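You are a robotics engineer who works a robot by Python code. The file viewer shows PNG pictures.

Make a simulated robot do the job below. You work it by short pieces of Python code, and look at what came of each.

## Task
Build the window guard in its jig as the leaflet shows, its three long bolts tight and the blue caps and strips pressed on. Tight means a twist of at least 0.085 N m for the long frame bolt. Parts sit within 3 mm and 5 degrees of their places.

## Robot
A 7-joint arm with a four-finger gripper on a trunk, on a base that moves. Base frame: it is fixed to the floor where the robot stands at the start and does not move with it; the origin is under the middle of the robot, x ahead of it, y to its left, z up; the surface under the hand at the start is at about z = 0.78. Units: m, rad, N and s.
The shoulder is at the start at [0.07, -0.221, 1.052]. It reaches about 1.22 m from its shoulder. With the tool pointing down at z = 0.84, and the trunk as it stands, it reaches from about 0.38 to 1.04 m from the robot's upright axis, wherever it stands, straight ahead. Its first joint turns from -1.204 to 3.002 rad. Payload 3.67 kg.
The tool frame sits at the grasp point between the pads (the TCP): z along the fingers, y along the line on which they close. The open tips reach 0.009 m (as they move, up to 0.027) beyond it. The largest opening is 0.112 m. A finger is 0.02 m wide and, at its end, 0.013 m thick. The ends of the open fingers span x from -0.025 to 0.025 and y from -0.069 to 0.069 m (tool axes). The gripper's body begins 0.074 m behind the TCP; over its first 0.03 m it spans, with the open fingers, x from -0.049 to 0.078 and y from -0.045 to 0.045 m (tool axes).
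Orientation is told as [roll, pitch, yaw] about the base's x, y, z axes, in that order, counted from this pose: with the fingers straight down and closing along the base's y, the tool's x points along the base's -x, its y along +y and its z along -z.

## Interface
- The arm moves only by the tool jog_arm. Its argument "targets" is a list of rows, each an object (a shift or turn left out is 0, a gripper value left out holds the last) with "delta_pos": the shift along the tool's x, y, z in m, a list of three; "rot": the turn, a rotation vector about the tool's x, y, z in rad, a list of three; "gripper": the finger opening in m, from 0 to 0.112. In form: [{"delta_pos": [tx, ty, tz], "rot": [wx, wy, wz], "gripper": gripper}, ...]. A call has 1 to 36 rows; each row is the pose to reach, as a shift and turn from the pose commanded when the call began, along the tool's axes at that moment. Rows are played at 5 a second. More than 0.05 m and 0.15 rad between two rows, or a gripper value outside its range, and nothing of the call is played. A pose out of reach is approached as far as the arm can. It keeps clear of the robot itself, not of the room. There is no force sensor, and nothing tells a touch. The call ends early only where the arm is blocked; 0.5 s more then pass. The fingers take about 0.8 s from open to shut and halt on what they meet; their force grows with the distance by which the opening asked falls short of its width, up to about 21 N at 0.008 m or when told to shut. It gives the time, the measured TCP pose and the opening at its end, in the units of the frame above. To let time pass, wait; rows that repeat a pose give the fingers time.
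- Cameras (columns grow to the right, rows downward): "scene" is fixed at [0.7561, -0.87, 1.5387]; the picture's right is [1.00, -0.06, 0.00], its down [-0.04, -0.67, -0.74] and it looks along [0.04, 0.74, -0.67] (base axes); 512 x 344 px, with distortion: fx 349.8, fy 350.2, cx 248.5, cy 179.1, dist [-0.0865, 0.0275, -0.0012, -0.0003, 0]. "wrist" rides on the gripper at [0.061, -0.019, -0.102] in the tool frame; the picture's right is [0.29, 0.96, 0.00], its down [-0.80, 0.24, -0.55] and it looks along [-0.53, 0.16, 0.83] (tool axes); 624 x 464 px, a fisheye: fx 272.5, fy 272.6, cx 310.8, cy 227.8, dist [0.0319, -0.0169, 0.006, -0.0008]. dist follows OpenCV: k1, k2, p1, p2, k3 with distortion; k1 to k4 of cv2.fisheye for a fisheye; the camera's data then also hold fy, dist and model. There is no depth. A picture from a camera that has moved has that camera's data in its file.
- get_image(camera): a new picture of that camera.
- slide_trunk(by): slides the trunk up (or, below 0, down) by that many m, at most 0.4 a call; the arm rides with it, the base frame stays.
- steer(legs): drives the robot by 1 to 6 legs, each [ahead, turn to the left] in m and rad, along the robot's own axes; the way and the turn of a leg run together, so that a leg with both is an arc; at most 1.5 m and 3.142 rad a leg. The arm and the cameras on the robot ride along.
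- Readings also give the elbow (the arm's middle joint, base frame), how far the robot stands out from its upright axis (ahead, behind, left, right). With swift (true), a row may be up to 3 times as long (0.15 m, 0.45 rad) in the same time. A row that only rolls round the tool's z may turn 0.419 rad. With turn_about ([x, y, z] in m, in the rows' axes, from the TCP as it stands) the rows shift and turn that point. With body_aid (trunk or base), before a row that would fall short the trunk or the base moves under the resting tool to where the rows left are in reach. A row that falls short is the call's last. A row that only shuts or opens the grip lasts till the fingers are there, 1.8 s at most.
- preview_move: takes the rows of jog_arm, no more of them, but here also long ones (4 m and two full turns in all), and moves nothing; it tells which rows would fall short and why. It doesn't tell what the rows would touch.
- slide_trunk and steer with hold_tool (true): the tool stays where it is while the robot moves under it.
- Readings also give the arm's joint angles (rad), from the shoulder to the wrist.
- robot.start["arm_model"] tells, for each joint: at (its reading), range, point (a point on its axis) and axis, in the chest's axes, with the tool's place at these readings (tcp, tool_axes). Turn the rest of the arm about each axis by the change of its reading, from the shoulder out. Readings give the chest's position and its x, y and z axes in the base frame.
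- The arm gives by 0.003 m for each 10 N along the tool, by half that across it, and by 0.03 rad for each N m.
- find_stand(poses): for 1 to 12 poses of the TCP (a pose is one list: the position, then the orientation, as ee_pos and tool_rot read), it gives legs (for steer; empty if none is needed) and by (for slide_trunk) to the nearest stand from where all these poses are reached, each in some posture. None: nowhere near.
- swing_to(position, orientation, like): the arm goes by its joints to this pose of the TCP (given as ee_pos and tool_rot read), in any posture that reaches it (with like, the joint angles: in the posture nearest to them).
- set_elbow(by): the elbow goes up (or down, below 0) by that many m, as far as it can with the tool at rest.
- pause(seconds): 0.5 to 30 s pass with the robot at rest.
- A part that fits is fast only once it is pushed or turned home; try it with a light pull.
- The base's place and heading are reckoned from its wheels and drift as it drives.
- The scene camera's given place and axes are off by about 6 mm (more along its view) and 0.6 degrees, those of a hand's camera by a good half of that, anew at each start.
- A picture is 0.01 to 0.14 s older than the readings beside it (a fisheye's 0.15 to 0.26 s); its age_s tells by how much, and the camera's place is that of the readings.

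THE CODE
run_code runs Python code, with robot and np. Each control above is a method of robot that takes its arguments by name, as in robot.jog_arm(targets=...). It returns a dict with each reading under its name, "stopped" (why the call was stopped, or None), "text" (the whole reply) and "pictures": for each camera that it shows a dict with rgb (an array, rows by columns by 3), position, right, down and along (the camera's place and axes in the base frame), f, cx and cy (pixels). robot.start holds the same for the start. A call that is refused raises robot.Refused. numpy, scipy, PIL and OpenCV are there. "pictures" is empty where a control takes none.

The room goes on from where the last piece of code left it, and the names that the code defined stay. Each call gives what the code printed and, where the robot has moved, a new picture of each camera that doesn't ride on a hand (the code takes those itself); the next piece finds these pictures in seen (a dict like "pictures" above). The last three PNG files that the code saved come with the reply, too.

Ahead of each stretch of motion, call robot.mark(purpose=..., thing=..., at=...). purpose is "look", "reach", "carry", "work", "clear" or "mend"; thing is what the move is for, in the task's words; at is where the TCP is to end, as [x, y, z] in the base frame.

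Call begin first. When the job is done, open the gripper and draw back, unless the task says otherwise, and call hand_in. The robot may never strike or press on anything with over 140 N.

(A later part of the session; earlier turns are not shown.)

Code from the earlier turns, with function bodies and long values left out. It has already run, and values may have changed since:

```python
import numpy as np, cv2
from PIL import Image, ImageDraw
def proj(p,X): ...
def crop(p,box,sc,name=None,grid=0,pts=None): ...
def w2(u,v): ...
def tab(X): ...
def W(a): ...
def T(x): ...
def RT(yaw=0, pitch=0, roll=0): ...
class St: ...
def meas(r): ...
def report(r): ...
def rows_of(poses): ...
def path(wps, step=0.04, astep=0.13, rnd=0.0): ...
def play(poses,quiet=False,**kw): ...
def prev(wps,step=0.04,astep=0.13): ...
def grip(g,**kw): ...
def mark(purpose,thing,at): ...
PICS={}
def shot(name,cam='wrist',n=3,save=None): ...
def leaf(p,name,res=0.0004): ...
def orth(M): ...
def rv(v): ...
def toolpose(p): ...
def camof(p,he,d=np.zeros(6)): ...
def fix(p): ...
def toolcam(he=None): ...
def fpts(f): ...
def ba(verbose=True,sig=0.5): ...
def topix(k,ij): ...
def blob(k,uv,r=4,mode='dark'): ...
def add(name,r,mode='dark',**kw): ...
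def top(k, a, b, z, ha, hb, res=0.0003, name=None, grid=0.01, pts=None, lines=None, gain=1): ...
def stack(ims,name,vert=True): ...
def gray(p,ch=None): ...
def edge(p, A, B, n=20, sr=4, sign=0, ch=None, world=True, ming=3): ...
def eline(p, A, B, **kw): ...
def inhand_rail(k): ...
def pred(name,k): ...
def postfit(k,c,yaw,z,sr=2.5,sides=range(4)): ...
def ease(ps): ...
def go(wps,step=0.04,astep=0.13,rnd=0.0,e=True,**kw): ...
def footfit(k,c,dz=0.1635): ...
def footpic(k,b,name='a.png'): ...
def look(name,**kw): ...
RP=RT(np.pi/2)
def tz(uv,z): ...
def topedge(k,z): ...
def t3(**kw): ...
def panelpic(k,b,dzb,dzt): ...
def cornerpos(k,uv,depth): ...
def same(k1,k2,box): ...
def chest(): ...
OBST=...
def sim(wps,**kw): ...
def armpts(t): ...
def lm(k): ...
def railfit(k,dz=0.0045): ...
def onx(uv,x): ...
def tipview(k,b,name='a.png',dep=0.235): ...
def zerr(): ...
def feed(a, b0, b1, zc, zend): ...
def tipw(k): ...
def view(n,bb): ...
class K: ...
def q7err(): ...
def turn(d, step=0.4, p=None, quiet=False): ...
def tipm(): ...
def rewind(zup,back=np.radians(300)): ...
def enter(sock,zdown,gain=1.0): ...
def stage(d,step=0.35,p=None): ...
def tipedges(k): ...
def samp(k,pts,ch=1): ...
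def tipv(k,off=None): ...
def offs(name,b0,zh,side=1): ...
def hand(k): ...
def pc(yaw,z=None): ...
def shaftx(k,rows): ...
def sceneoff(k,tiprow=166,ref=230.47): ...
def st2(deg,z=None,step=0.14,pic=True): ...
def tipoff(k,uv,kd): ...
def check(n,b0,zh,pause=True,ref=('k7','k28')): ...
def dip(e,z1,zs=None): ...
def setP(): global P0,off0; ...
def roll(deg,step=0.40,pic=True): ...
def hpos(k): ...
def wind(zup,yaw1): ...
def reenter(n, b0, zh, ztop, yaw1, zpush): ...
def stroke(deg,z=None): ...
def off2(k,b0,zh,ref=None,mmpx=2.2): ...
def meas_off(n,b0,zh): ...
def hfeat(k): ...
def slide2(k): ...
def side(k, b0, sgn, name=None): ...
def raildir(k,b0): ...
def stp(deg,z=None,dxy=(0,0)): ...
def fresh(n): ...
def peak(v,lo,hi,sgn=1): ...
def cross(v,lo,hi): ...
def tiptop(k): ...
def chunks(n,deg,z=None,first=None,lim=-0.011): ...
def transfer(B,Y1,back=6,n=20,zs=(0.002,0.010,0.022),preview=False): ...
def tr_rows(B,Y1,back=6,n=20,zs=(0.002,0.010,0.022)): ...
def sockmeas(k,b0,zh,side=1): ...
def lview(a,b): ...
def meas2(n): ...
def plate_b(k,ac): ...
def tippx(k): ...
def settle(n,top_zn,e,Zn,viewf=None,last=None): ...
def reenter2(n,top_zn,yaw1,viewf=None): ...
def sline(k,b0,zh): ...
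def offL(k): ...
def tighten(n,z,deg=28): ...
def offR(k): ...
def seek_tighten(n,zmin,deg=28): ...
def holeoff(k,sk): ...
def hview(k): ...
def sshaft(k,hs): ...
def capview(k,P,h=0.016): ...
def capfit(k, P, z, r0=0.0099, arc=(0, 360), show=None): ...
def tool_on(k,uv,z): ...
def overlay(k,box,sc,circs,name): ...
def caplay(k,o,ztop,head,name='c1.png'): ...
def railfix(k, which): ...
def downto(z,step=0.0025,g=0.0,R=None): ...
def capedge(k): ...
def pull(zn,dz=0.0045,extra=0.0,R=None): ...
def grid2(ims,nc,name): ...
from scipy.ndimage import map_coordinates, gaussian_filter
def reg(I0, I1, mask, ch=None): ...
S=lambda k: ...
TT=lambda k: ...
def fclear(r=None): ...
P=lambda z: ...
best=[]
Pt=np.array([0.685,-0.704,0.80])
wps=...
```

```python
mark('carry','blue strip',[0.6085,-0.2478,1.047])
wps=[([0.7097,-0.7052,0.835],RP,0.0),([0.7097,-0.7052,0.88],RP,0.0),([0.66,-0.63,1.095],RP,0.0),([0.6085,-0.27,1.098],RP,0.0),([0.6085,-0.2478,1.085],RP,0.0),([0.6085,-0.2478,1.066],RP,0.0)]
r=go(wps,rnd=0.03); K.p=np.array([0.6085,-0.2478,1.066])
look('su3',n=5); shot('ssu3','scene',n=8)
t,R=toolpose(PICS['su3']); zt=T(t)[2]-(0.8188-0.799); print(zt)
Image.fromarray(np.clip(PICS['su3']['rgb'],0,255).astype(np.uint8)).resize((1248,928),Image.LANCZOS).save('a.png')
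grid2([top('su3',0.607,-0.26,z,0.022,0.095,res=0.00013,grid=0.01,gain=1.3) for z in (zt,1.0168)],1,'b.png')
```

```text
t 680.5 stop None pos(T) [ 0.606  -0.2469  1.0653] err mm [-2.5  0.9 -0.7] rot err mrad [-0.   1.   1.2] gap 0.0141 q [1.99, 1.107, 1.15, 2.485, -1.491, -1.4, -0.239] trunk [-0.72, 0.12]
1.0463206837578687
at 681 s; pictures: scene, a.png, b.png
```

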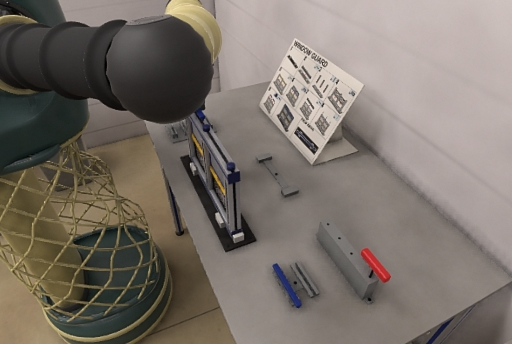

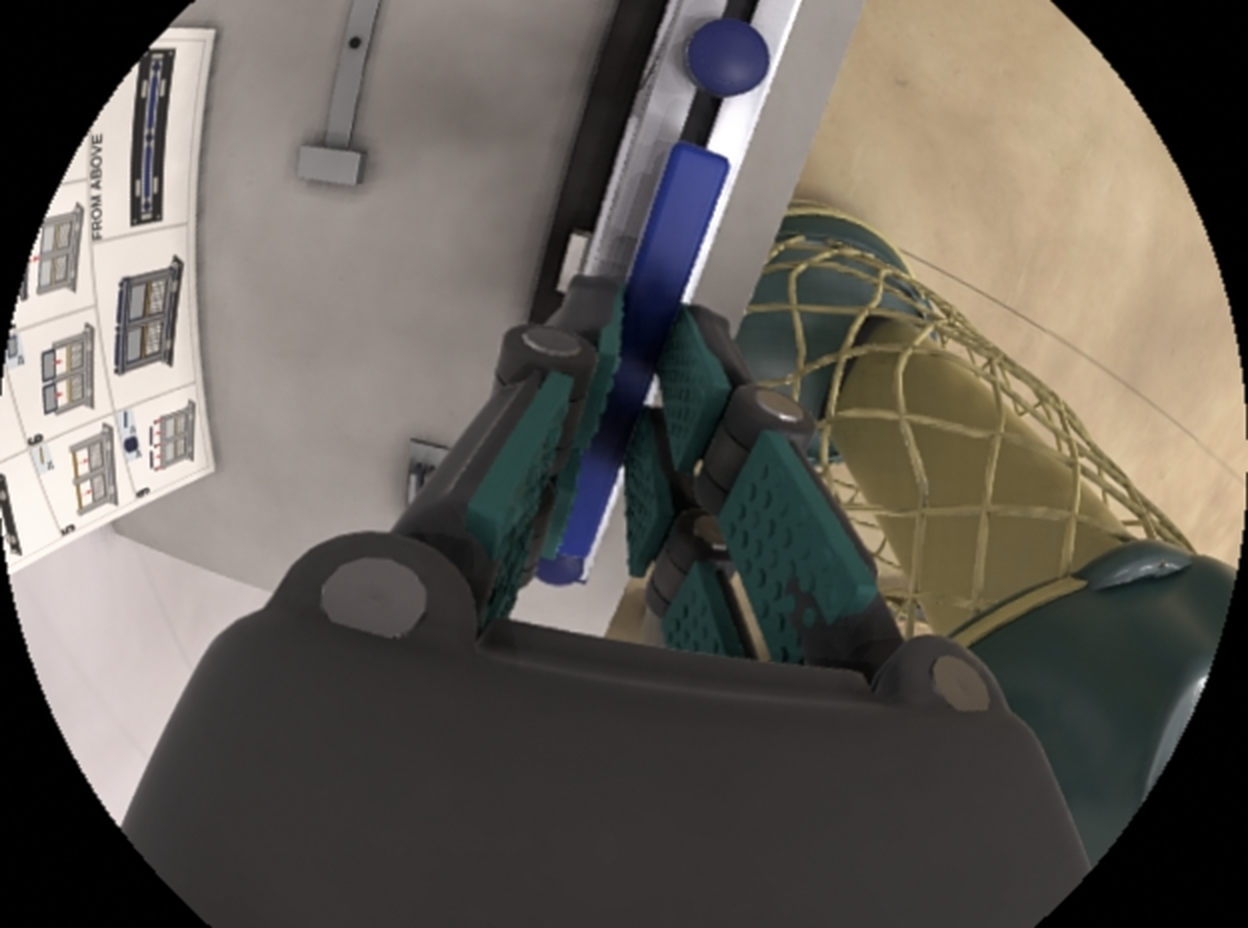

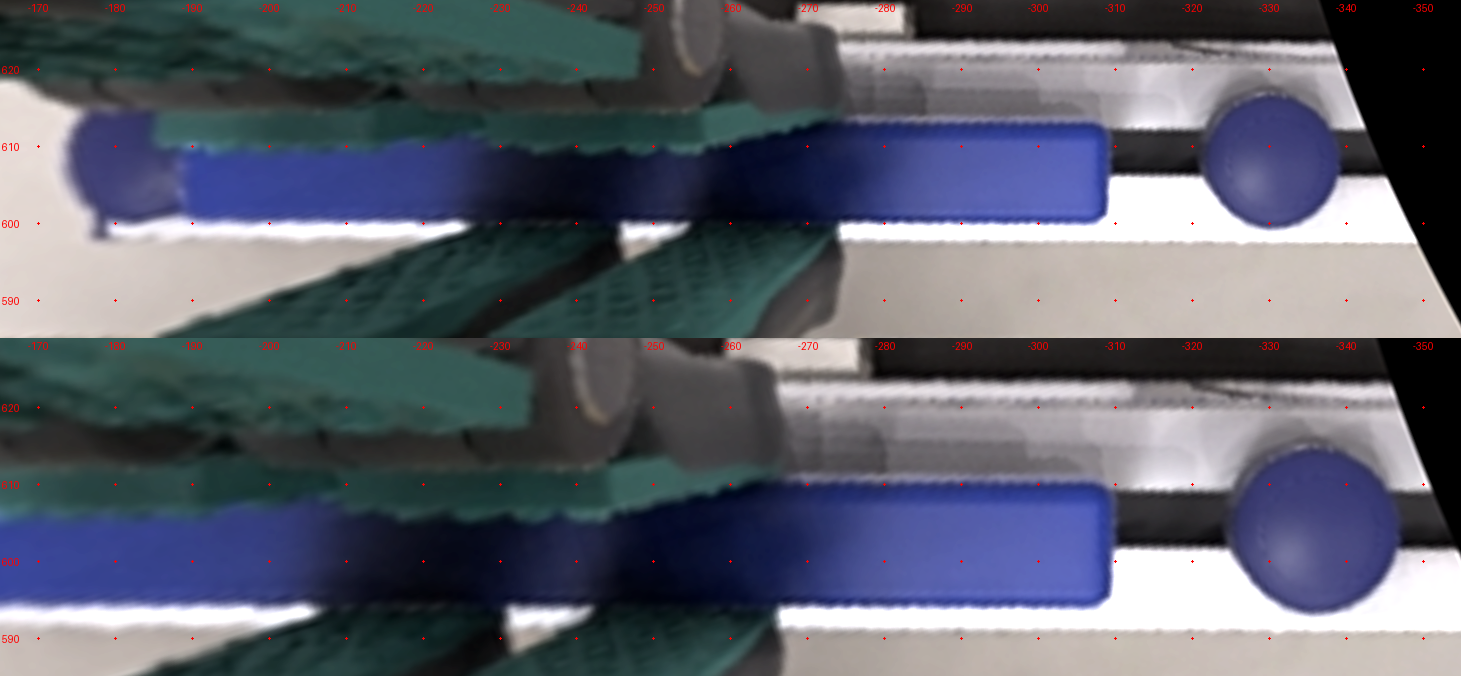

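```python
def stripoff(k,b0,zg,name=None):
    # near edge of the strip's top against the rail's near edge and the slot, in one picture
    p=PICS[k]; t,R=toolpose(p); zt=T(t)[2]-zg; im=p['rgb'].astype(float); bl=im[...,2]-im[...,0]; G=im[...,1]
    def scan(I,As,b,z):
        uv=proj(p,np.array([W([a,b,z]) for a in As])); return map_coordinates(I,[uv[:,1],uv[:,0]],order=1)
    def cross_(As,v,th): 
        i=np.where((v[:-1]-th)*(v[1:]-th)<=0)[0]; return [As[j]+(As[j+1]-As[j])*(th-v[j])/(v[j+1]-v[j]) for j in i]
    As=np.arange(0.594,0.620,0.0001); out={}
    for nm,bs in (('near',b0-np.linspace(0.040,0.055,8)),('far',b0+np.linspace(0.040,0.054,8))):
        e=[]
        for b in bs:
            v=scan(bl,As,b,zt); c=cross_(As,v,(v.max()+v[:10].mean())/2); e.append((c[0],c[-1]))
        out[nm]=np.round(np.median(e,0),4)
    e=[]
    for b in b0-np.linspace(0.064,0.071,6):
        v=scan(G,As,b,1.0168); m=v.min(); i=np.argmin(v); l=v[i-55 if i>55 else 0]; 
        c=cross_(As,v,m+0.5*(min(v[:20].mean(),v[-40:].mean())-m)); 
        if len(c)>=2: e.append((c[0],c[-1]))
    out['slot']=np.round(np.median(e,0),4)
    print(out,'strip centre - slot centre mm',round(1000*(out['near'][0]+0.006-out['slot'].mean()),2))
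    if name: grid2([top(k,0.607,b0-0.012,z,0.022,0.095,res=0.00013,grid=0.01,gain=1.3) for z in (zt,1.0168)],1,name)
stripoff('su3',-0.2484,0.0198)
P=lambda z:W([0.6075,-0.2478,z])
r=play([[P(z),RP,0.0] for z in (1.061,1.057)]); K.p=np.array([0.6075,-0.2478,1.057])
look('su4',n=5); stripoff('su4',-0.2484,0.0198,'a.png')
```

```text
{'near': array([0.5998, 0.6133]), 'far': array([0.5999, 0.6103]), 'slot': array([0.6019, 0.609 ])} strip centre - slot centre mm 0.35
t 681.9 stop None pos(T) [ 0.6058 -0.2463  1.0567] err mm [-1.7  1.5 -0.3] rot err mrad [-0.   1.   1.2] gap 0.0141 q [1.979, 1.103, 1.138, 2.487, -1.511, -1.389, -0.234] trunk [-0.72, 0.12]
{'near': array([0.5998, 0.6132]), 'far': array([0.5999, 0.6103]), 'slot': array([0.6031, 0.6102])} strip centre - slot centre mm -0.85
at 682 s; pictures: scene, a.png
```

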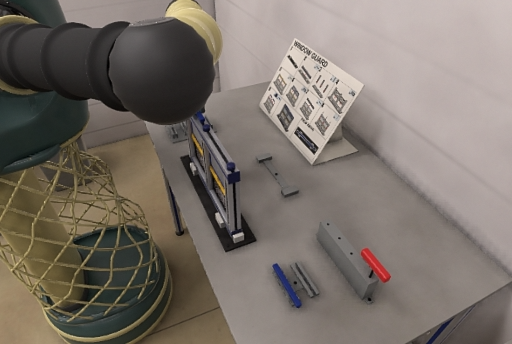

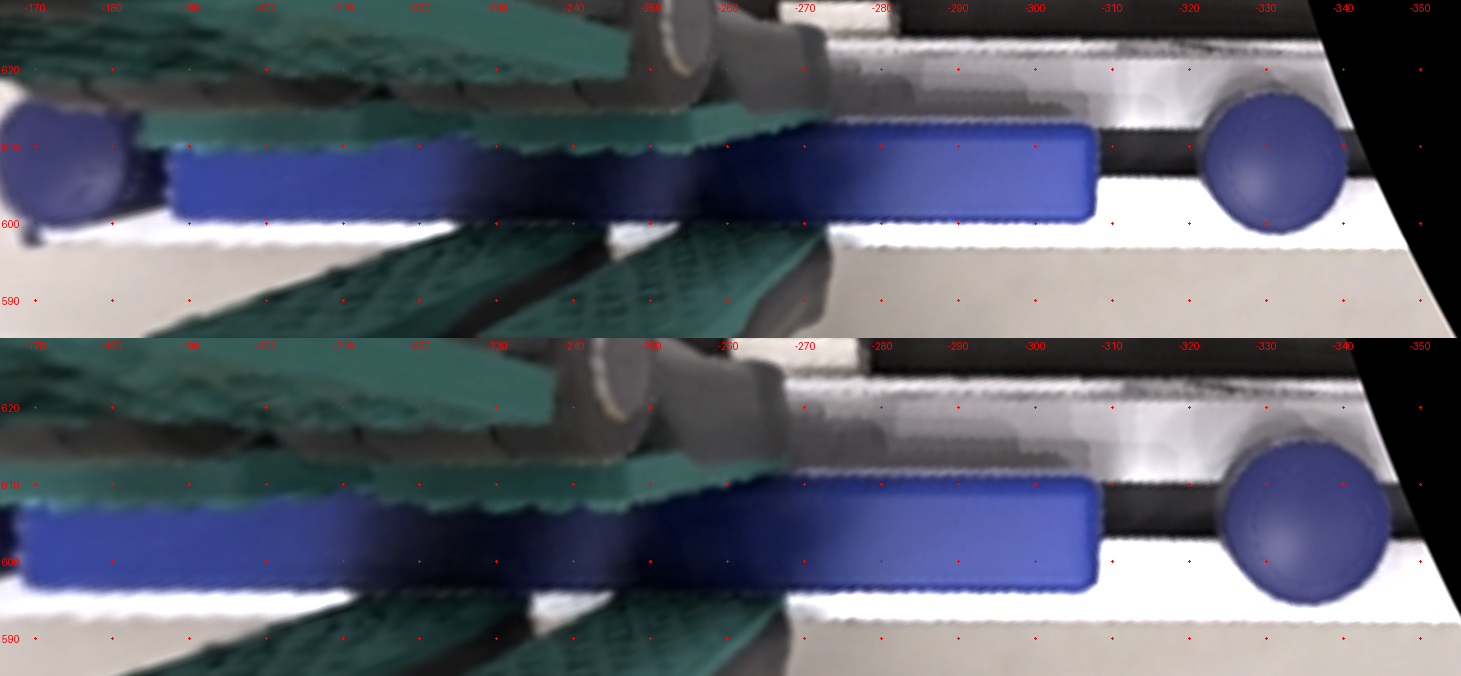

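```python
P=lambda z:W([0.6079,-0.2480,z])
r=play([[P(z),RP,0.0] for z in (1.054,1.051,1.0485,1.0465)]); K.p=np.array([0.6079,-0.2480,1.0465])
look('su5',n=5); stripoff('su5',-0.2484,0.0198,'a.png')
```

```text
t 683.4 stop None pos(T) [ 0.6067 -0.2486  1.0477] err mm [-1.2 -0.6  1.2] rot err mrad [-0.   1.   0.2] gap 0.0141 q [1.957, 1.107, 1.141, 2.485, -1.529, -1.389, -0.234] trunk [-0.72, 0.12]
{'near': array([0.6009, 0.6142]), 'far': array([0.6009, 0.6112]), 'slot': array([0.6033, 0.6104])} strip centre - slot centre mm 0.05
at 684 s; pictures: scene, a.png
```

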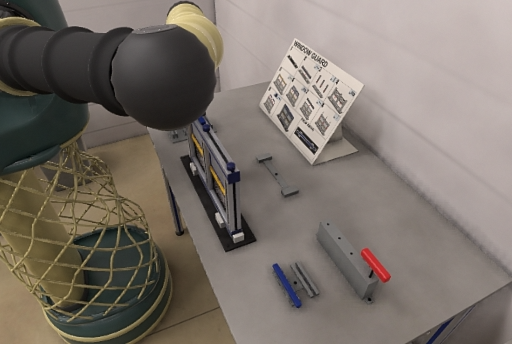

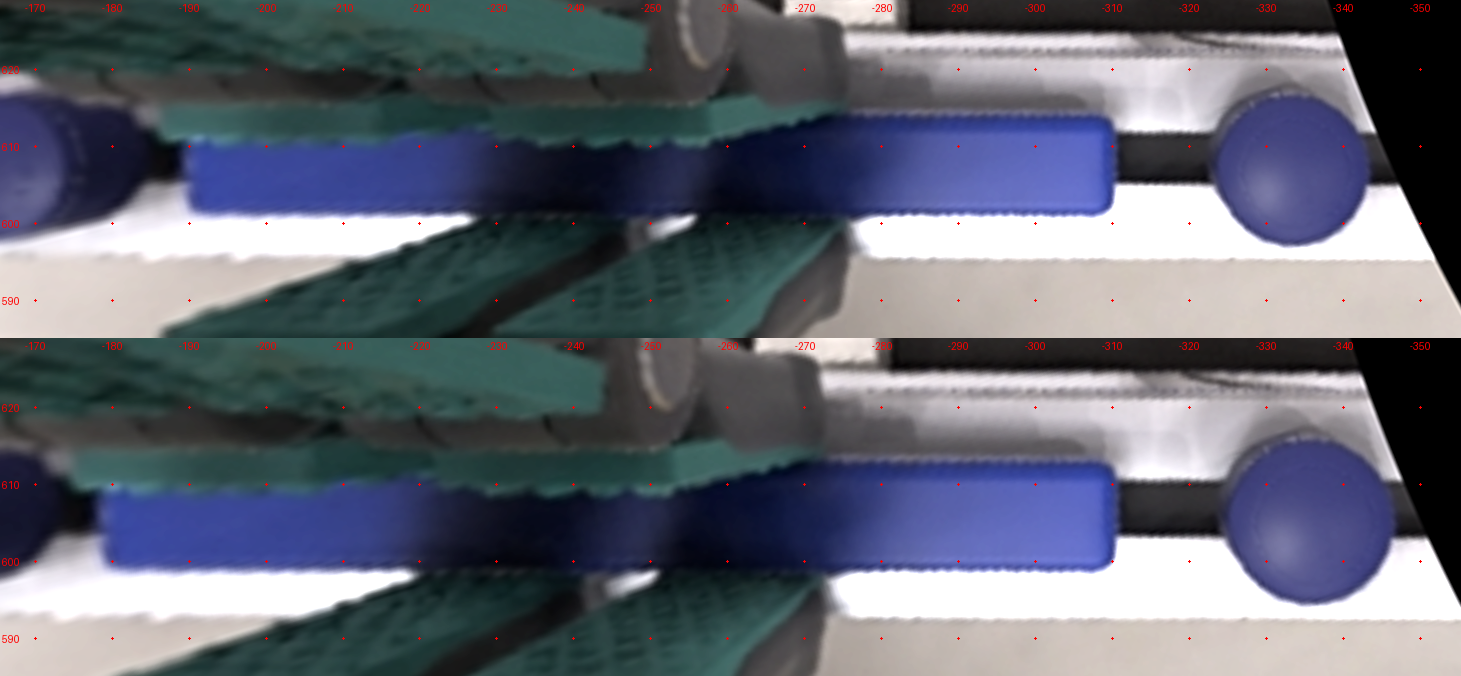

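```python
def stripb(k,b0,zg,capb):
    # gap from the strip's near end to the centre of the next cap (towards -b); 25.1 mm is centred
    p=PICS[k]; t,R=toolpose(p); zt=T(t)[2]-zg; im=p['rgb'].astype(float); bl=im[...,2]-im[...,0]
    def prof(Bs,z):
        o=0
        for a in (0.6045,0.606,0.6075):
            uv=proj(p,np.array([W([a,b,z]) for b in Bs])); o=o+map_coordinates(bl,[uv[:,1],uv[:,0]],order=1)/3
        return o
    Bs=b0-np.arange(0.052,0.070,0.0001); v=prof(Bs,zt); th=(v[:30].mean()+v.min())/2; e=Bs[np.where(v<th)[0][0]]
    Bs=capb+np.arange(-0.015,0.015,0.0001); v=prof(Bs,1.0265); th=(np.median(v[100:200])+v.min())/2; i=np.where(v>th)[0]; i=i[(i>20)&(i<285)]
    c=(Bs[i[0]]+Bs[i[-1]])/2
    print('end',round(e,4),'cap',round(c,4),'dia',round(Bs[i[-1]]-Bs[i[0]],4),'gap mm',round((e-c)*1000,2))
for k in ('su3','su4','su5'): stripb(k,-0.2484,0.0198,-0.3335)
P=lambda z:W([0.6079,-0.2460,z])
r=play([[P(1.0468),RP,0.0]]); K.p=np.array([0.6079,-0.2460,1.0468])
look('su6',n=5); stripoff('su6',-0.2484,0.0198); stripb('su6',-0.2484,0.0198,-0.3335)
```

```text
end -0.3092 cap -0.3342 dia 0.0202 gap mm 25.0
end -0.3081 cap -0.3333 dia 0.0202 gap mm 25.2
end -0.3104 cap -0.3337 dia 0.0202 gap mm 23.3
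t 684.2 stop None pos(T) [ 0.6068 -0.2486  1.0477] err mm [-1.1 -2.6  0.9] rot err mrad [-0.   1.   0.2] gap 0.0141 q [1.957, 1.105, 1.141, 2.485, -1.531, -1.389, -0.232] trunk [-0.72, 0.12]
{'near': array([0.6008, 0.614 ]), 'far': array([0.6008, 0.6112]), 'slot': array([0.6032, 0.6103])} strip centre - slot centre mm 0.05
end -0.3104 cap -0.3337 dia 0.0202 gap mm 23.3
at 685 s; pictures: scene
```

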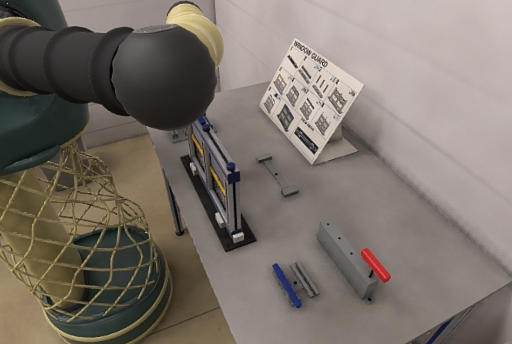

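```python
mark('work','blue strip',[0.6083,-0.2492,1.0455])
P=lambda z:W([0.6083,-0.2492,z])
r=play([[P(z),RP,0.0] for z in (1.0455,1.0425,1.0395,1.037)]); K.p=np.array([0.6083,-0.2492,1.037])
look('su7',n=5); stripoff('su7',-0.2484,0.0198,'a.png'); stripb('su7',-0.2484,0.0198,-0.3335)
grid2([crop(PICS[k],(260,0,400,300),4) for k in ['su4','su6','su7']],3,'b.png')
```

```text
t 685.8 stop None pos(T) [ 0.6049 -0.248   1.0449] err mm [-3.4  1.2  7.9] rot err mrad [ 0.  -5.   3.2] gap 0.0141 q [1.955, 1.107, 1.133, 2.487, -1.543, -1.382, -0.23] trunk [-0.72, 0.12]
{'near': array([0.5995, 0.6128]), 'far': array([0.5995, 0.61  ]), 'slot': array([0.6025, 0.6096])} strip centre - slot centre mm -0.55
end -0.3104 cap -0.3337 dia 0.0203 gap mm 23.25
at 686 s; pictures: scene, a.png, b.png
```

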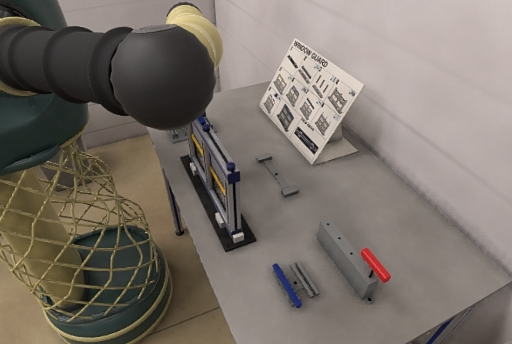

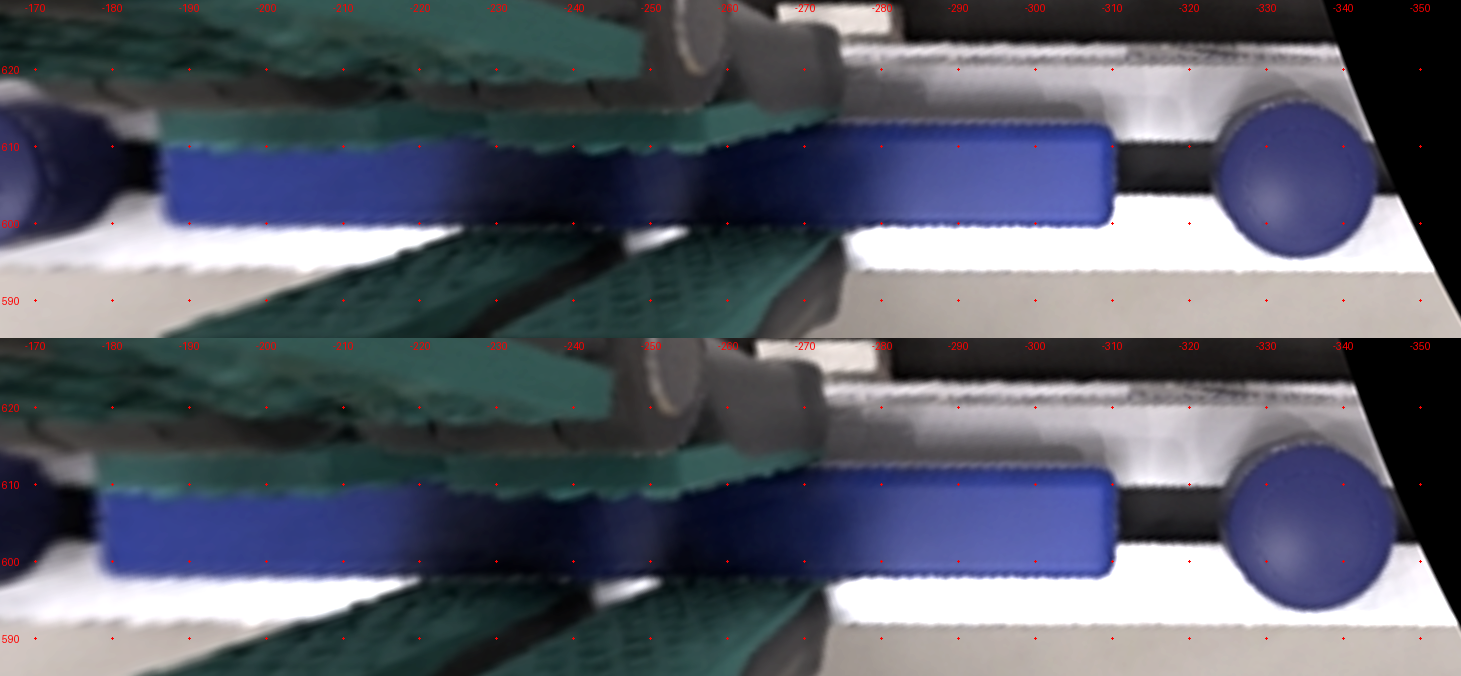

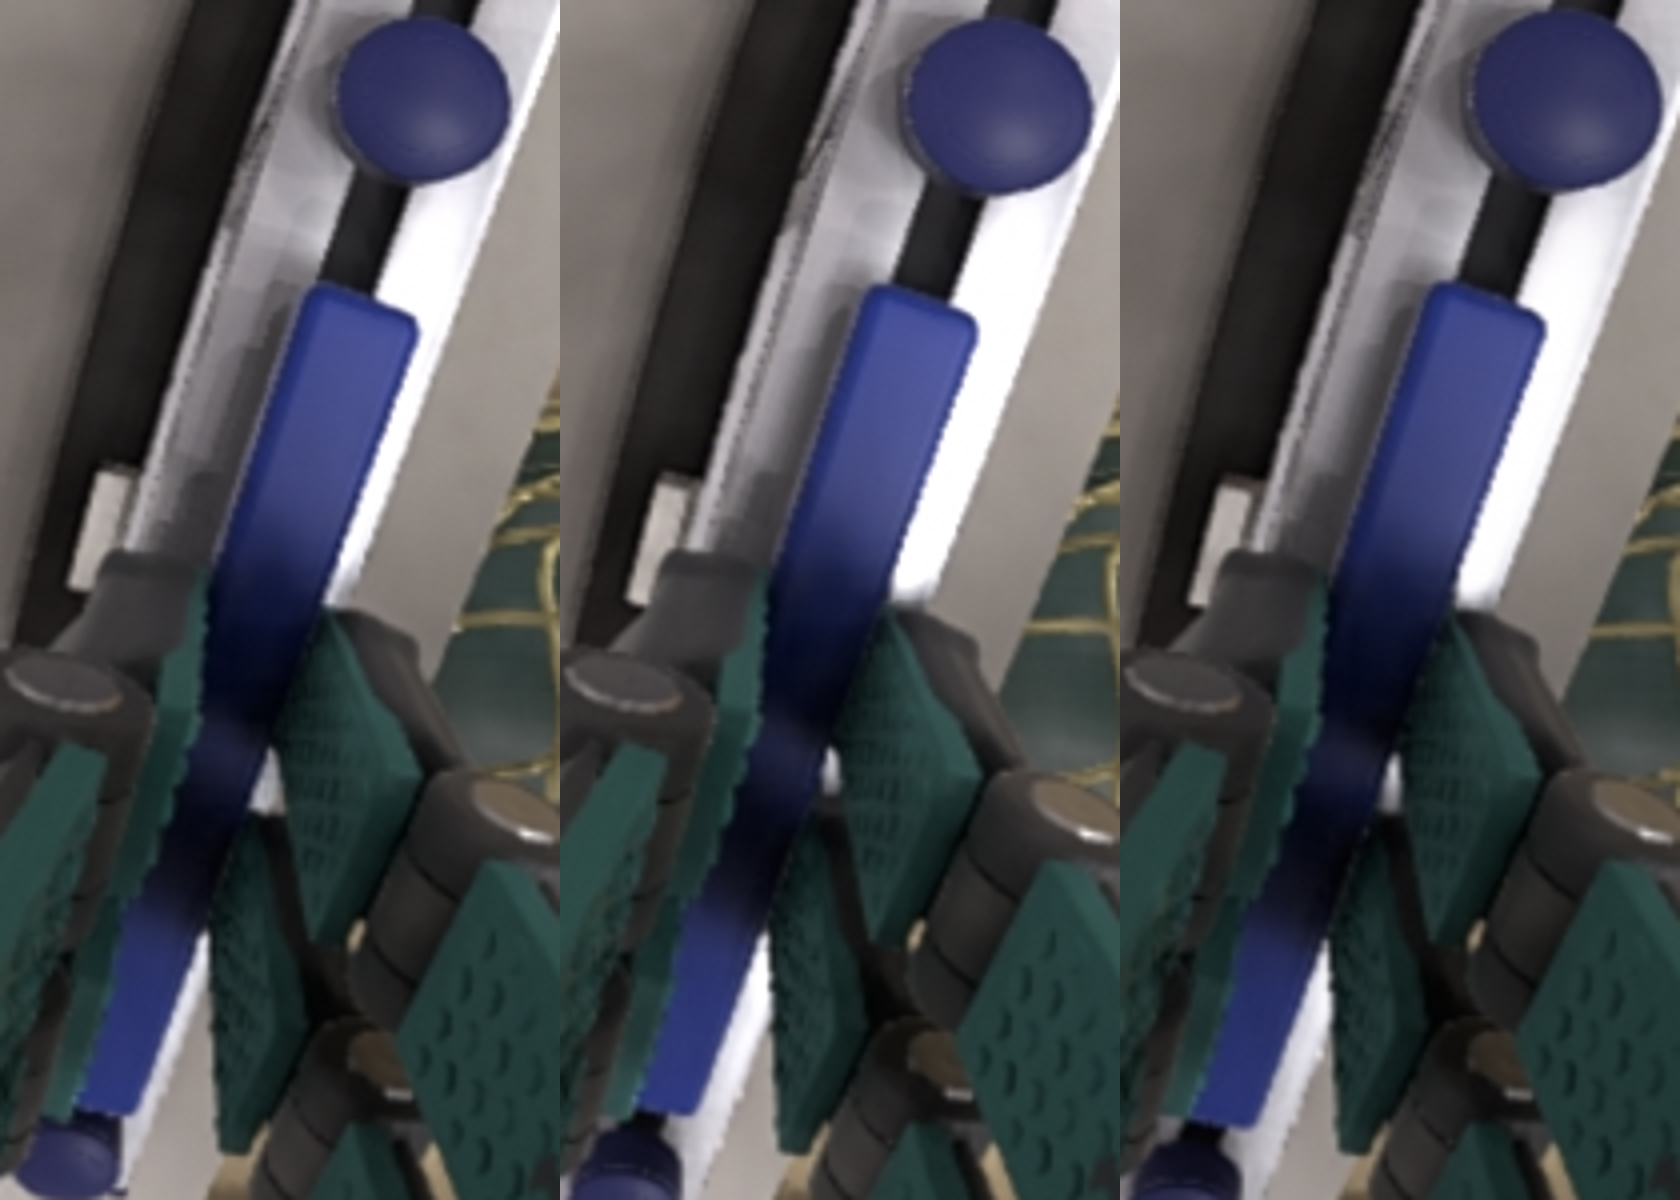

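```python
r=play([[P(1.0445),RP,0.0],[P(1.0455),RP,0.024],[P(1.054),RP,0.030],[W([0.6085,-0.2495,1.061]),RP,0.030]]); K.p=np.array([0.6085,-0.2495,1.061])
look('su8',n=5); shot('ssu8','scene',n=8)
top('su8',0.607,-0.255,1.0168,0.022,0.105,res=0.00013,grid=0.01,gain=1.3,name='a.png')
uv=proj(PICS['ssu8'],np.array([W([0.607,-0.2484,1.02])]))[0]; print(uv)
crop(PICS['ssu8'],(180,95,230,145),16,'b.png')
```

```text
t 687.4 stop None pos(T) [ 0.606  -0.2488  1.0613] err mm [-2.5  0.7  0.3] rot err mrad [ 0.  -2.   1.2] gap 0.0302 q [1.991, 1.114, 1.143, 2.489, -1.499, -1.396, -0.243] trunk [-0.72, 0.12]
[196.017  112.4898]
at 688 s; pictures: scene, a.png, b.png
```

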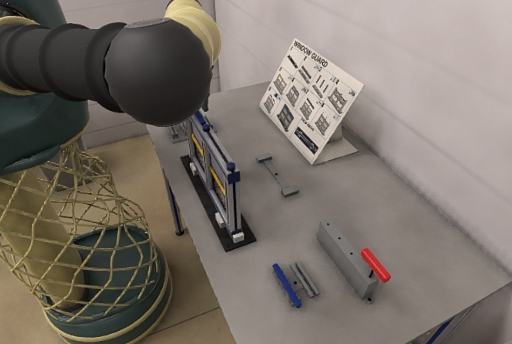

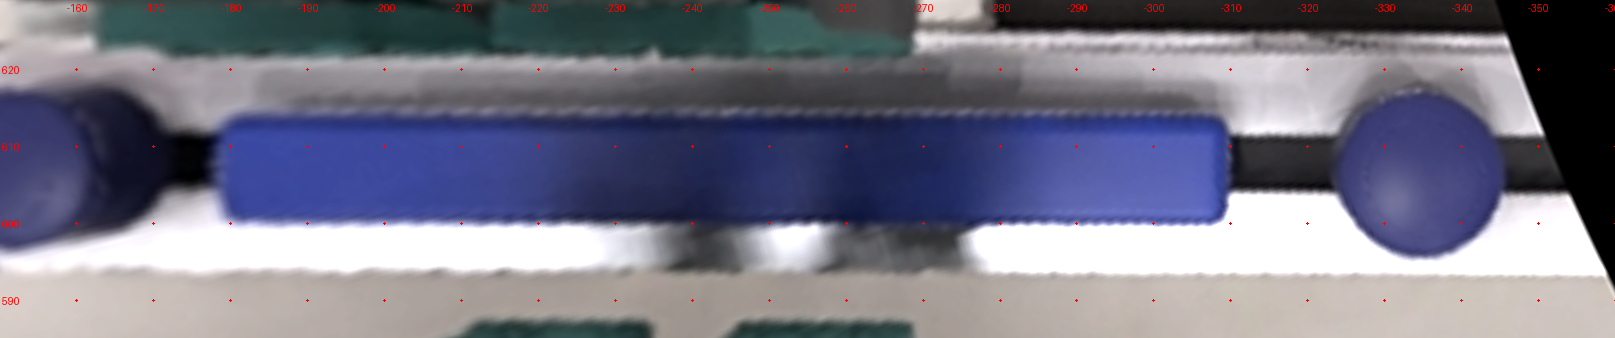

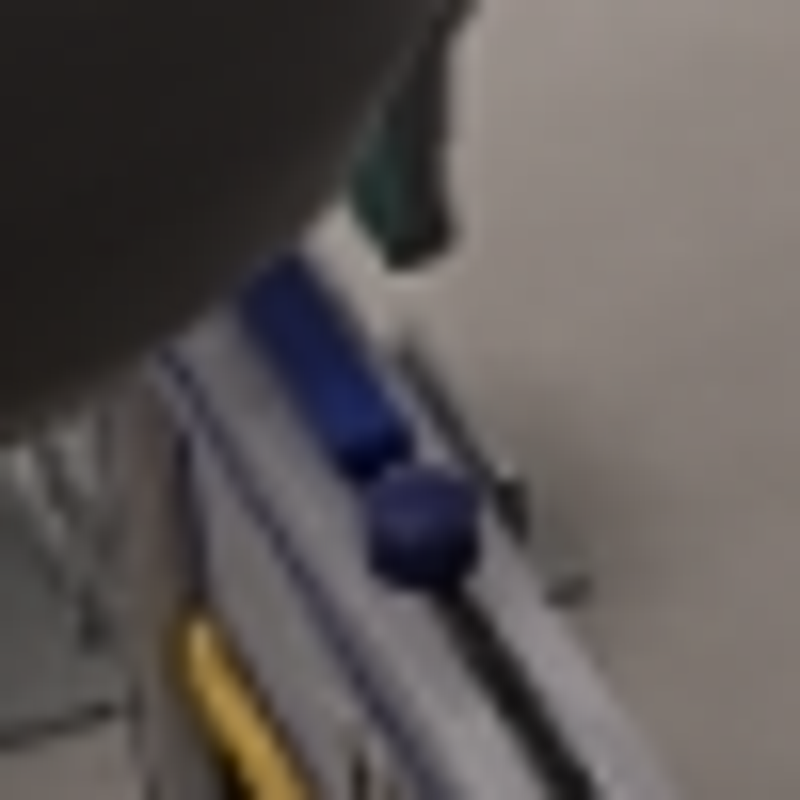

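```python
mark('work','blue strip',[0.6092,-0.2495,1.053])
P=lambda z:W([0.6092,-0.2497,z])
r=play([[P(1.061),RP,0.0],[P(1.056),RP,0.0],[P(1.051),RP,0.0]])
r=play([[P(1.046),RP,0.0],[P(1.0415),RP,0.0]])
mark('clear','blue strip',[0.6085,-0.2495,1.061])
r=play([[P(1.052),RP,0.0],[W([0.6085,-0.2495,1.061]),RP,0.0],[W([0.6085,-0.2495,1.061]),RP,0.030]])
look('su9',n=5); shot('ssu9','scene',n=8)
grid2([top(k,0.607,-0.255,1.0168,0.022,0.105,res=0.00013,grid=0.01,gain=1.3) for k in ('su8','su9')],1,'a.png')
yy,xx=np.mgrid[:344,:512]
ms=(xx>=196)&(xx<=206)&(yy>=115)&(yy<=123); mcm=(np.hypot(xx-206,yy-127.5)<5)&(yy>125)
print('scene strip',reg(S('ssu8'),S('ssu9'),ms),'cap',reg(S('ssu8'),S('ssu9'),mcm))
def farend(k,b0):
    p=PICS[k]; im=p['rgb'].astype(float); bl=im[...,2]-im[...,0]
    def prof(Bs,I,As=(0.6035,0.606,0.6085)):
        o=0
        for a in As:
            uv=proj(p,np.array([W([a,b,1.0168]) for b in Bs])); o=o+map_coordinates(I,[uv[:,1],uv[:,0]],order=1)/len(As)
        return o
    Bs=b0+np.arange(0.060,0.076,0.00005); v=prof(Bs,bl); th=(v[:60].mean()+v.min())/2; f=Bs[np.where(v<th)[0][0]]
    Bs=b0-np.arange(0.052,0.070,0.00005); v=prof(Bs,bl); th=(v[:60].mean()+v.min())/2; e=Bs[np.where(v<th)[0][0]]
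    print(k,'far',round(f,5),'near',round(e,5),'apparent length mm',round((f-e)*1000,2),'cam z',round(T(np.array(p['position']))[2],4))
for k in ('su8','su9'): farend(k,-0.2484)
```

```text
t 689.3 stop None pos(T) [ 0.6066 -0.2489  1.0525] err mm [-2.6  0.8  1.5] rot err mrad [-2.  -2.   1.2] gap 0.0002 q [1.979, 1.108, 1.129, 2.485, -1.518, -1.386, -0.241] trunk [-0.72, 0.12]
t 690.0 stop None pos(T) [ 0.6065 -0.2488  1.0525] err mm [-2.7  0.9 11. ] rot err mrad [-2.  -4.   2.2] gap 0.0002 q [1.951, 1.112, 1.15, 2.485, -1.532, -1.395, -0.239] trunk [-0.72, 0.12]
t 691.2 stop None pos(T) [ 0.6064 -0.249   1.0616] err mm [-2.1  0.5  0.6] rot err mrad [3.  0.  3.2] gap 0.03 q [1.972, 1.114, 1.152, 2.489, -1.508, -1.398, -0.241] trunk [-0.72, 0.12]
scene strip [ 0.003 -0.005] cap [ 0.002 -0.006]
su8 far -0.17825 near -0.30965 apparent length mm 131.4 cam z 1.1643
su9 far -0.1791 near -0.31095 apparent length mm 131.85 cam z 1.1635
at 692 s; pictures: scene, a.png
```

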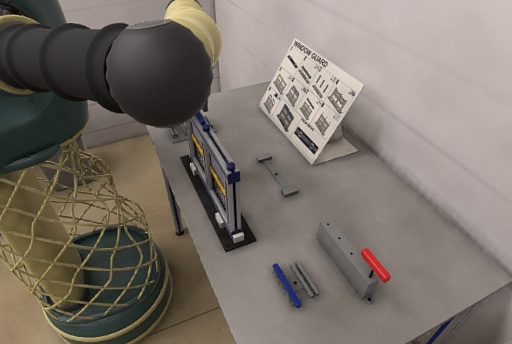

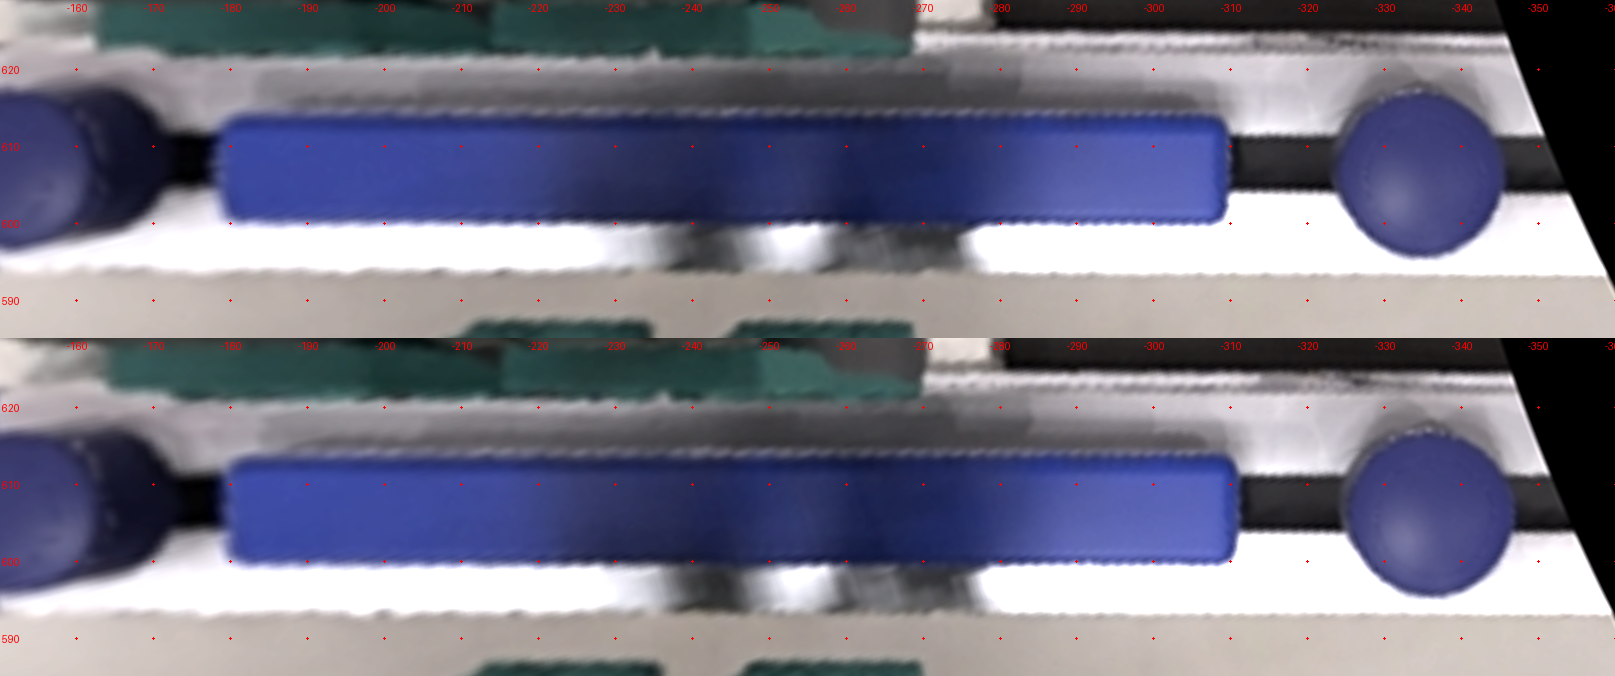

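```python
def stripH(k,b0,show=True):
    p=PICS[k]; im=p['rgb'].astype(float); C=T(np.array(p['position'])); bl=im[...,2]-im[...,0]; G=im[...,1]
    def prof(Bs,I,As):
        o=0
        for a in As:
            uv=proj(p,np.array([W([a,b,1.0168]) for b in Bs])); o=o+map_coordinates(I,[uv[:,1],uv[:,0]],order=3,mode='nearest')/len(As)
        return o
    # slot line in this picture
    As=np.arange(0.594,0.620,0.0001); uv=proj(p,np.array([W([a,b0-0.068,1.0168]) for a in As])); v=map_coordinates(G,[uv[:,1],uv[:,0]],order=1); ac=As[v<v.min()+30].mean()
    Bs=b0+np.arange(0.060,0.085,0.00005); v=prof(Bs,bl,ac+np.array([-0.002,-0.001,0,0.001])); 
    return Bs,v,C,ac
im=Image.new('RGB',(1000,700),'white'); d=ImageDraw.Draw(im)
cols={'su5':'red','su6':'orange','su7':'green','su8':'blue','su9':'purple'}
grid2([top(k,0.607,-0.172,1.0168,0.016,0.022,res=0.00008,grid=0.005,gain=2.0) for k in cols],3,'a.png')
for k in cols:
    Bs,v,C,ac=stripH(k,-0.2484); th=(v[:60].mean()+v.min())/2; f=Bs[np.where(v<th)[0][0]]
    # left cap: near bottom rim against the bright rail beside the slot
    p=PICS[k]; G=p['rgb'][...,1].astype(float); e=[]
    for da in (-0.0050,-0.0056,-0.0062):
        B2=np.arange(-0.1765,-0.163,0.00005); uv=proj(p,np.array([W([ac+da,b,1.0168]) for b in B2])); w=map_coordinates(G,[uv[:,1],uv[:,0]],order=3); w=np.minimum(w,200)
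        i=np.where(w<(w.max()+w[-40:].mean())/2)[0]; i=i[i>np.argmax(w)][0]; e.append(B2[i]+np.sqrt(0.0099**2-da**2))
    cL=np.mean(e); H=C[2]-1.0168; 
    ft=cL-0.0245   # assumed true place of the far end
    h=H*(1-(ft-C[1])/(f-C[1]))
    print(k,'far',round(f,5),'capL',round(cL,5),'H',round(H,4),'h mm',round(h*1000,2))
```

```text
su5 far -0.17825 capL -0.16302 H 0.134 h mm 9.57
su6 far -0.1782 capL -0.16294 H 0.1341 h mm 9.54
su7 far -0.178 capL -0.16274 H 0.1311 h mm 9.36
su8 far -0.17815 capL -0.16222 H 0.1475 h mm 9.72
su9 far -0.179 capL -0.16306 H 0.1467 h mm 9.62
at 692 s; pictures: a.png
```

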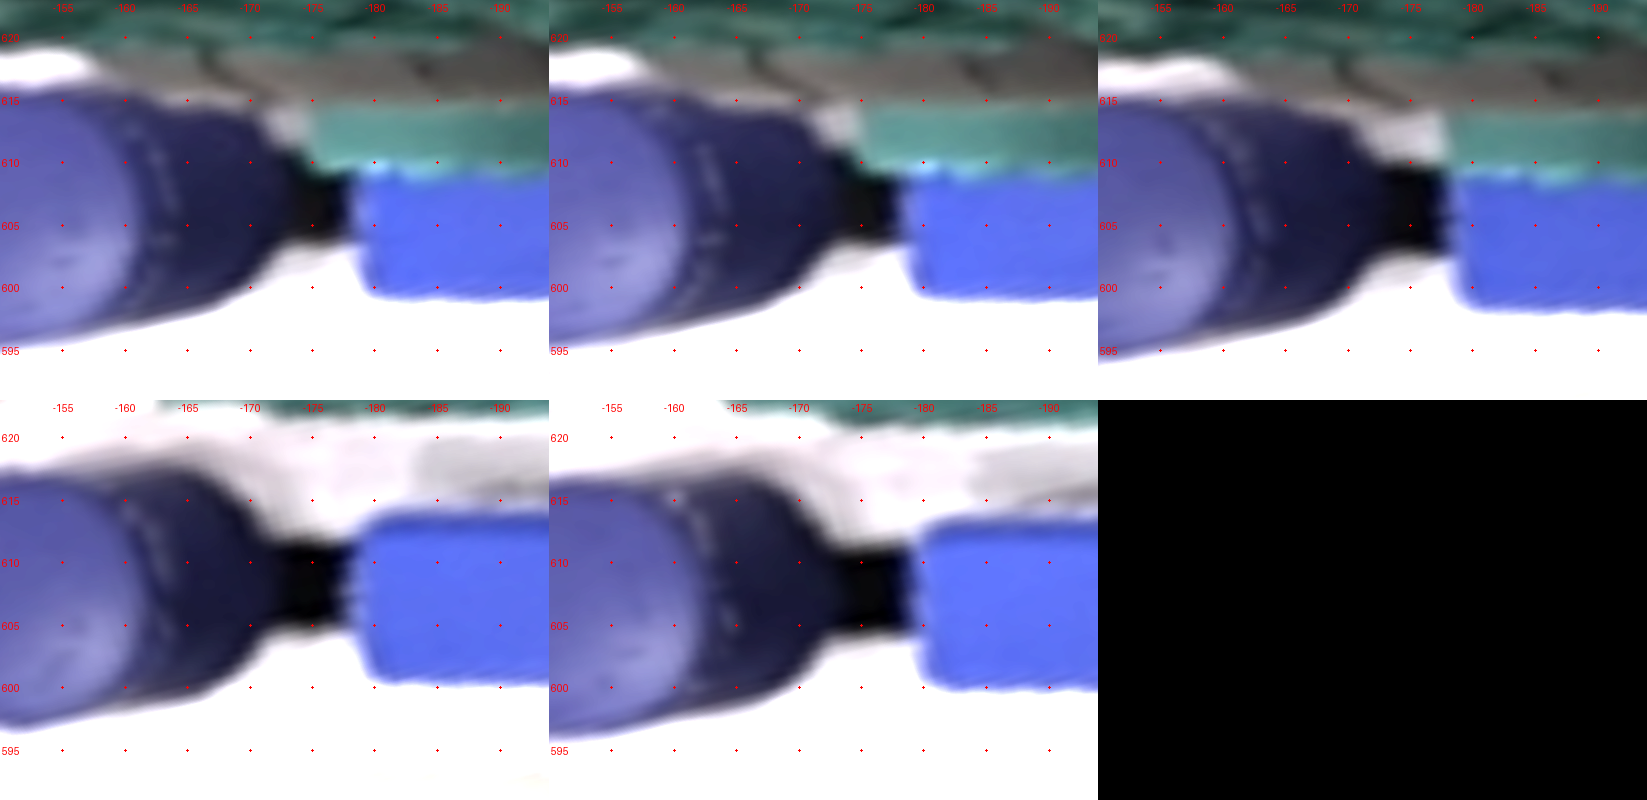

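```python
mark('work','blue strip',[0.6088,-0.2495,1.047])
P=lambda z:W([0.6088,-0.2495,z])
r=play([[P(1.053),RP,0.024],[P(1.046),RP,0.020],[P(1.046),RP,0.0130]]); K.p=np.array([0.6088,-0.2495,1.046])
look('sv0',n=5); print(St.last['finger_gap'])
crop(PICS['sv0'],(260,40,400,300),4,'a.png')
```

```text
t 692.7 stop None pos(T) [ 0.6054 -0.2487  1.0458] err mm [-3.4  0.8 -0.2] rot err mrad [4.  0.  3.2] gap 0.0142 q [1.953, 1.112, 1.131, 2.489, -1.543, -1.379, -0.236] trunk [-0.72, 0.12]
0.0142
at 693 s; pictures: scene, a.png
```

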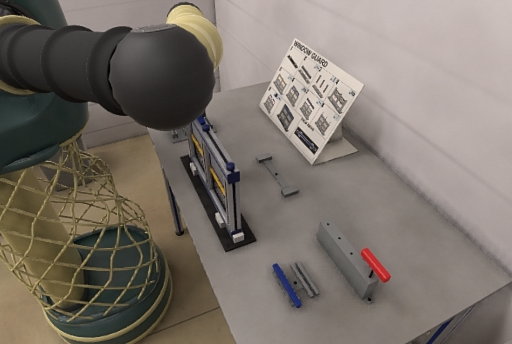

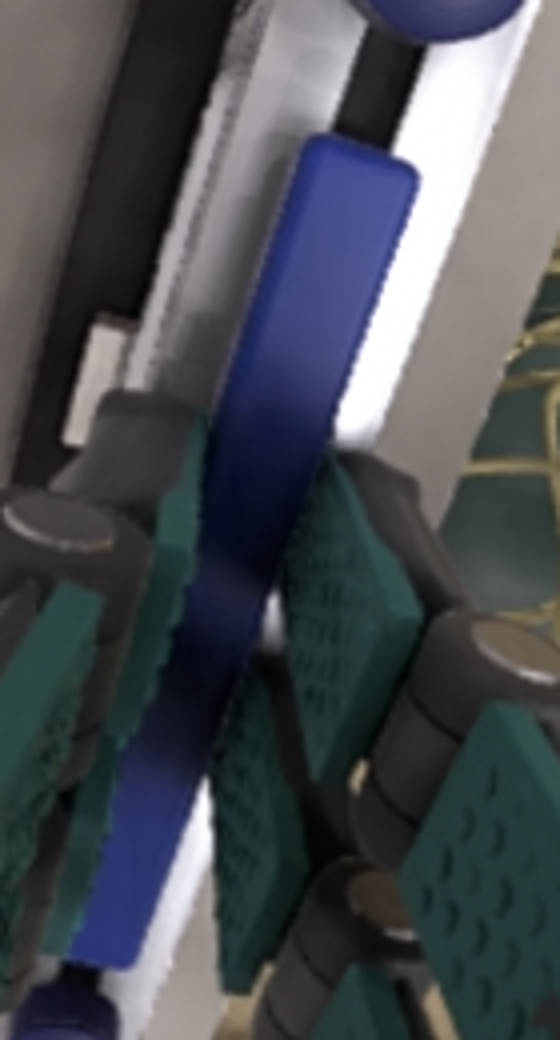

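```python
r=play([[P(1.046),RP,0.0138],[P(1.046),RP,0.0138]],quiet=True); print(r['finger_gap'])
r=play([[P(z),RP,0.0138] for z in (1.048,1.0495,1.0505)]); K.p=np.array([0.6088,-0.2495,1.0505])
look('sv1',n=5); print(St.last['finger_gap'])
def hstrip(k,b0=-0.2484,capb=-0.1632):
    Bs,v,C,ac=stripH(k,b0); th=(v[:60].mean()+v.min())/2; f=Bs[np.where(v<th)[0][0]]
    p=PICS[k]; G=p['rgb'][...,1].astype(float); e=[]
    for da in (-0.0050,-0.0056,-0.0062):
        B2=capb+np.arange(-0.0133,0.0002,0.00005); uv=proj(p,np.array([W([ac+da,b,1.0168]) for b in B2])); w=map_coordinates(G,[uv[:,1],uv[:,0]],order=3); w=np.minimum(w,200)
        i=np.where(w<(w.max()+w[-40:].mean())/2)[0]; i=i[i>np.argmax(w)][0]; e.append(B2[i]+np.sqrt(0.0099**2-da**2))
    cL=np.mean(e); H=C[2]-1.0168; ft=cL-0.0245; h=H*(1-(ft-C[1])/(f-C[1]))
    print(k,'far',round(f,5),'cap',round(cL,5),'H',round(H,4),'h mm',round(h*1000,2))
for k in ('sv0','sv1'):
    try: hstrip(k)
    except Exception as e: print(k,e)
grid2([top(k,0.607,-0.255,1.0168,0.022,0.105,res=0.00013,grid=0.01,gain=1.3) for k in ('sv0','sv1')],1,'a.png')
```

```text
0.0142
t 694.7 stop None pos(T) [ 0.6068 -0.2495  1.0499] err mm [-2.   0.  -0.6] rot err mrad [3.  2.  3.2] gap 0.0142 q [1.962, 1.112, 1.133, 2.487, -1.532, -1.384, -0.239] trunk [-0.72, 0.12]
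0.0142
sv0 far -0.17715 cap -0.16224 H 0.1318 h mm 9.57
sv1 far -0.17705 cap -0.16206 H 0.1362 h mm 9.84
at 695 s; pictures: scene, a.png
```

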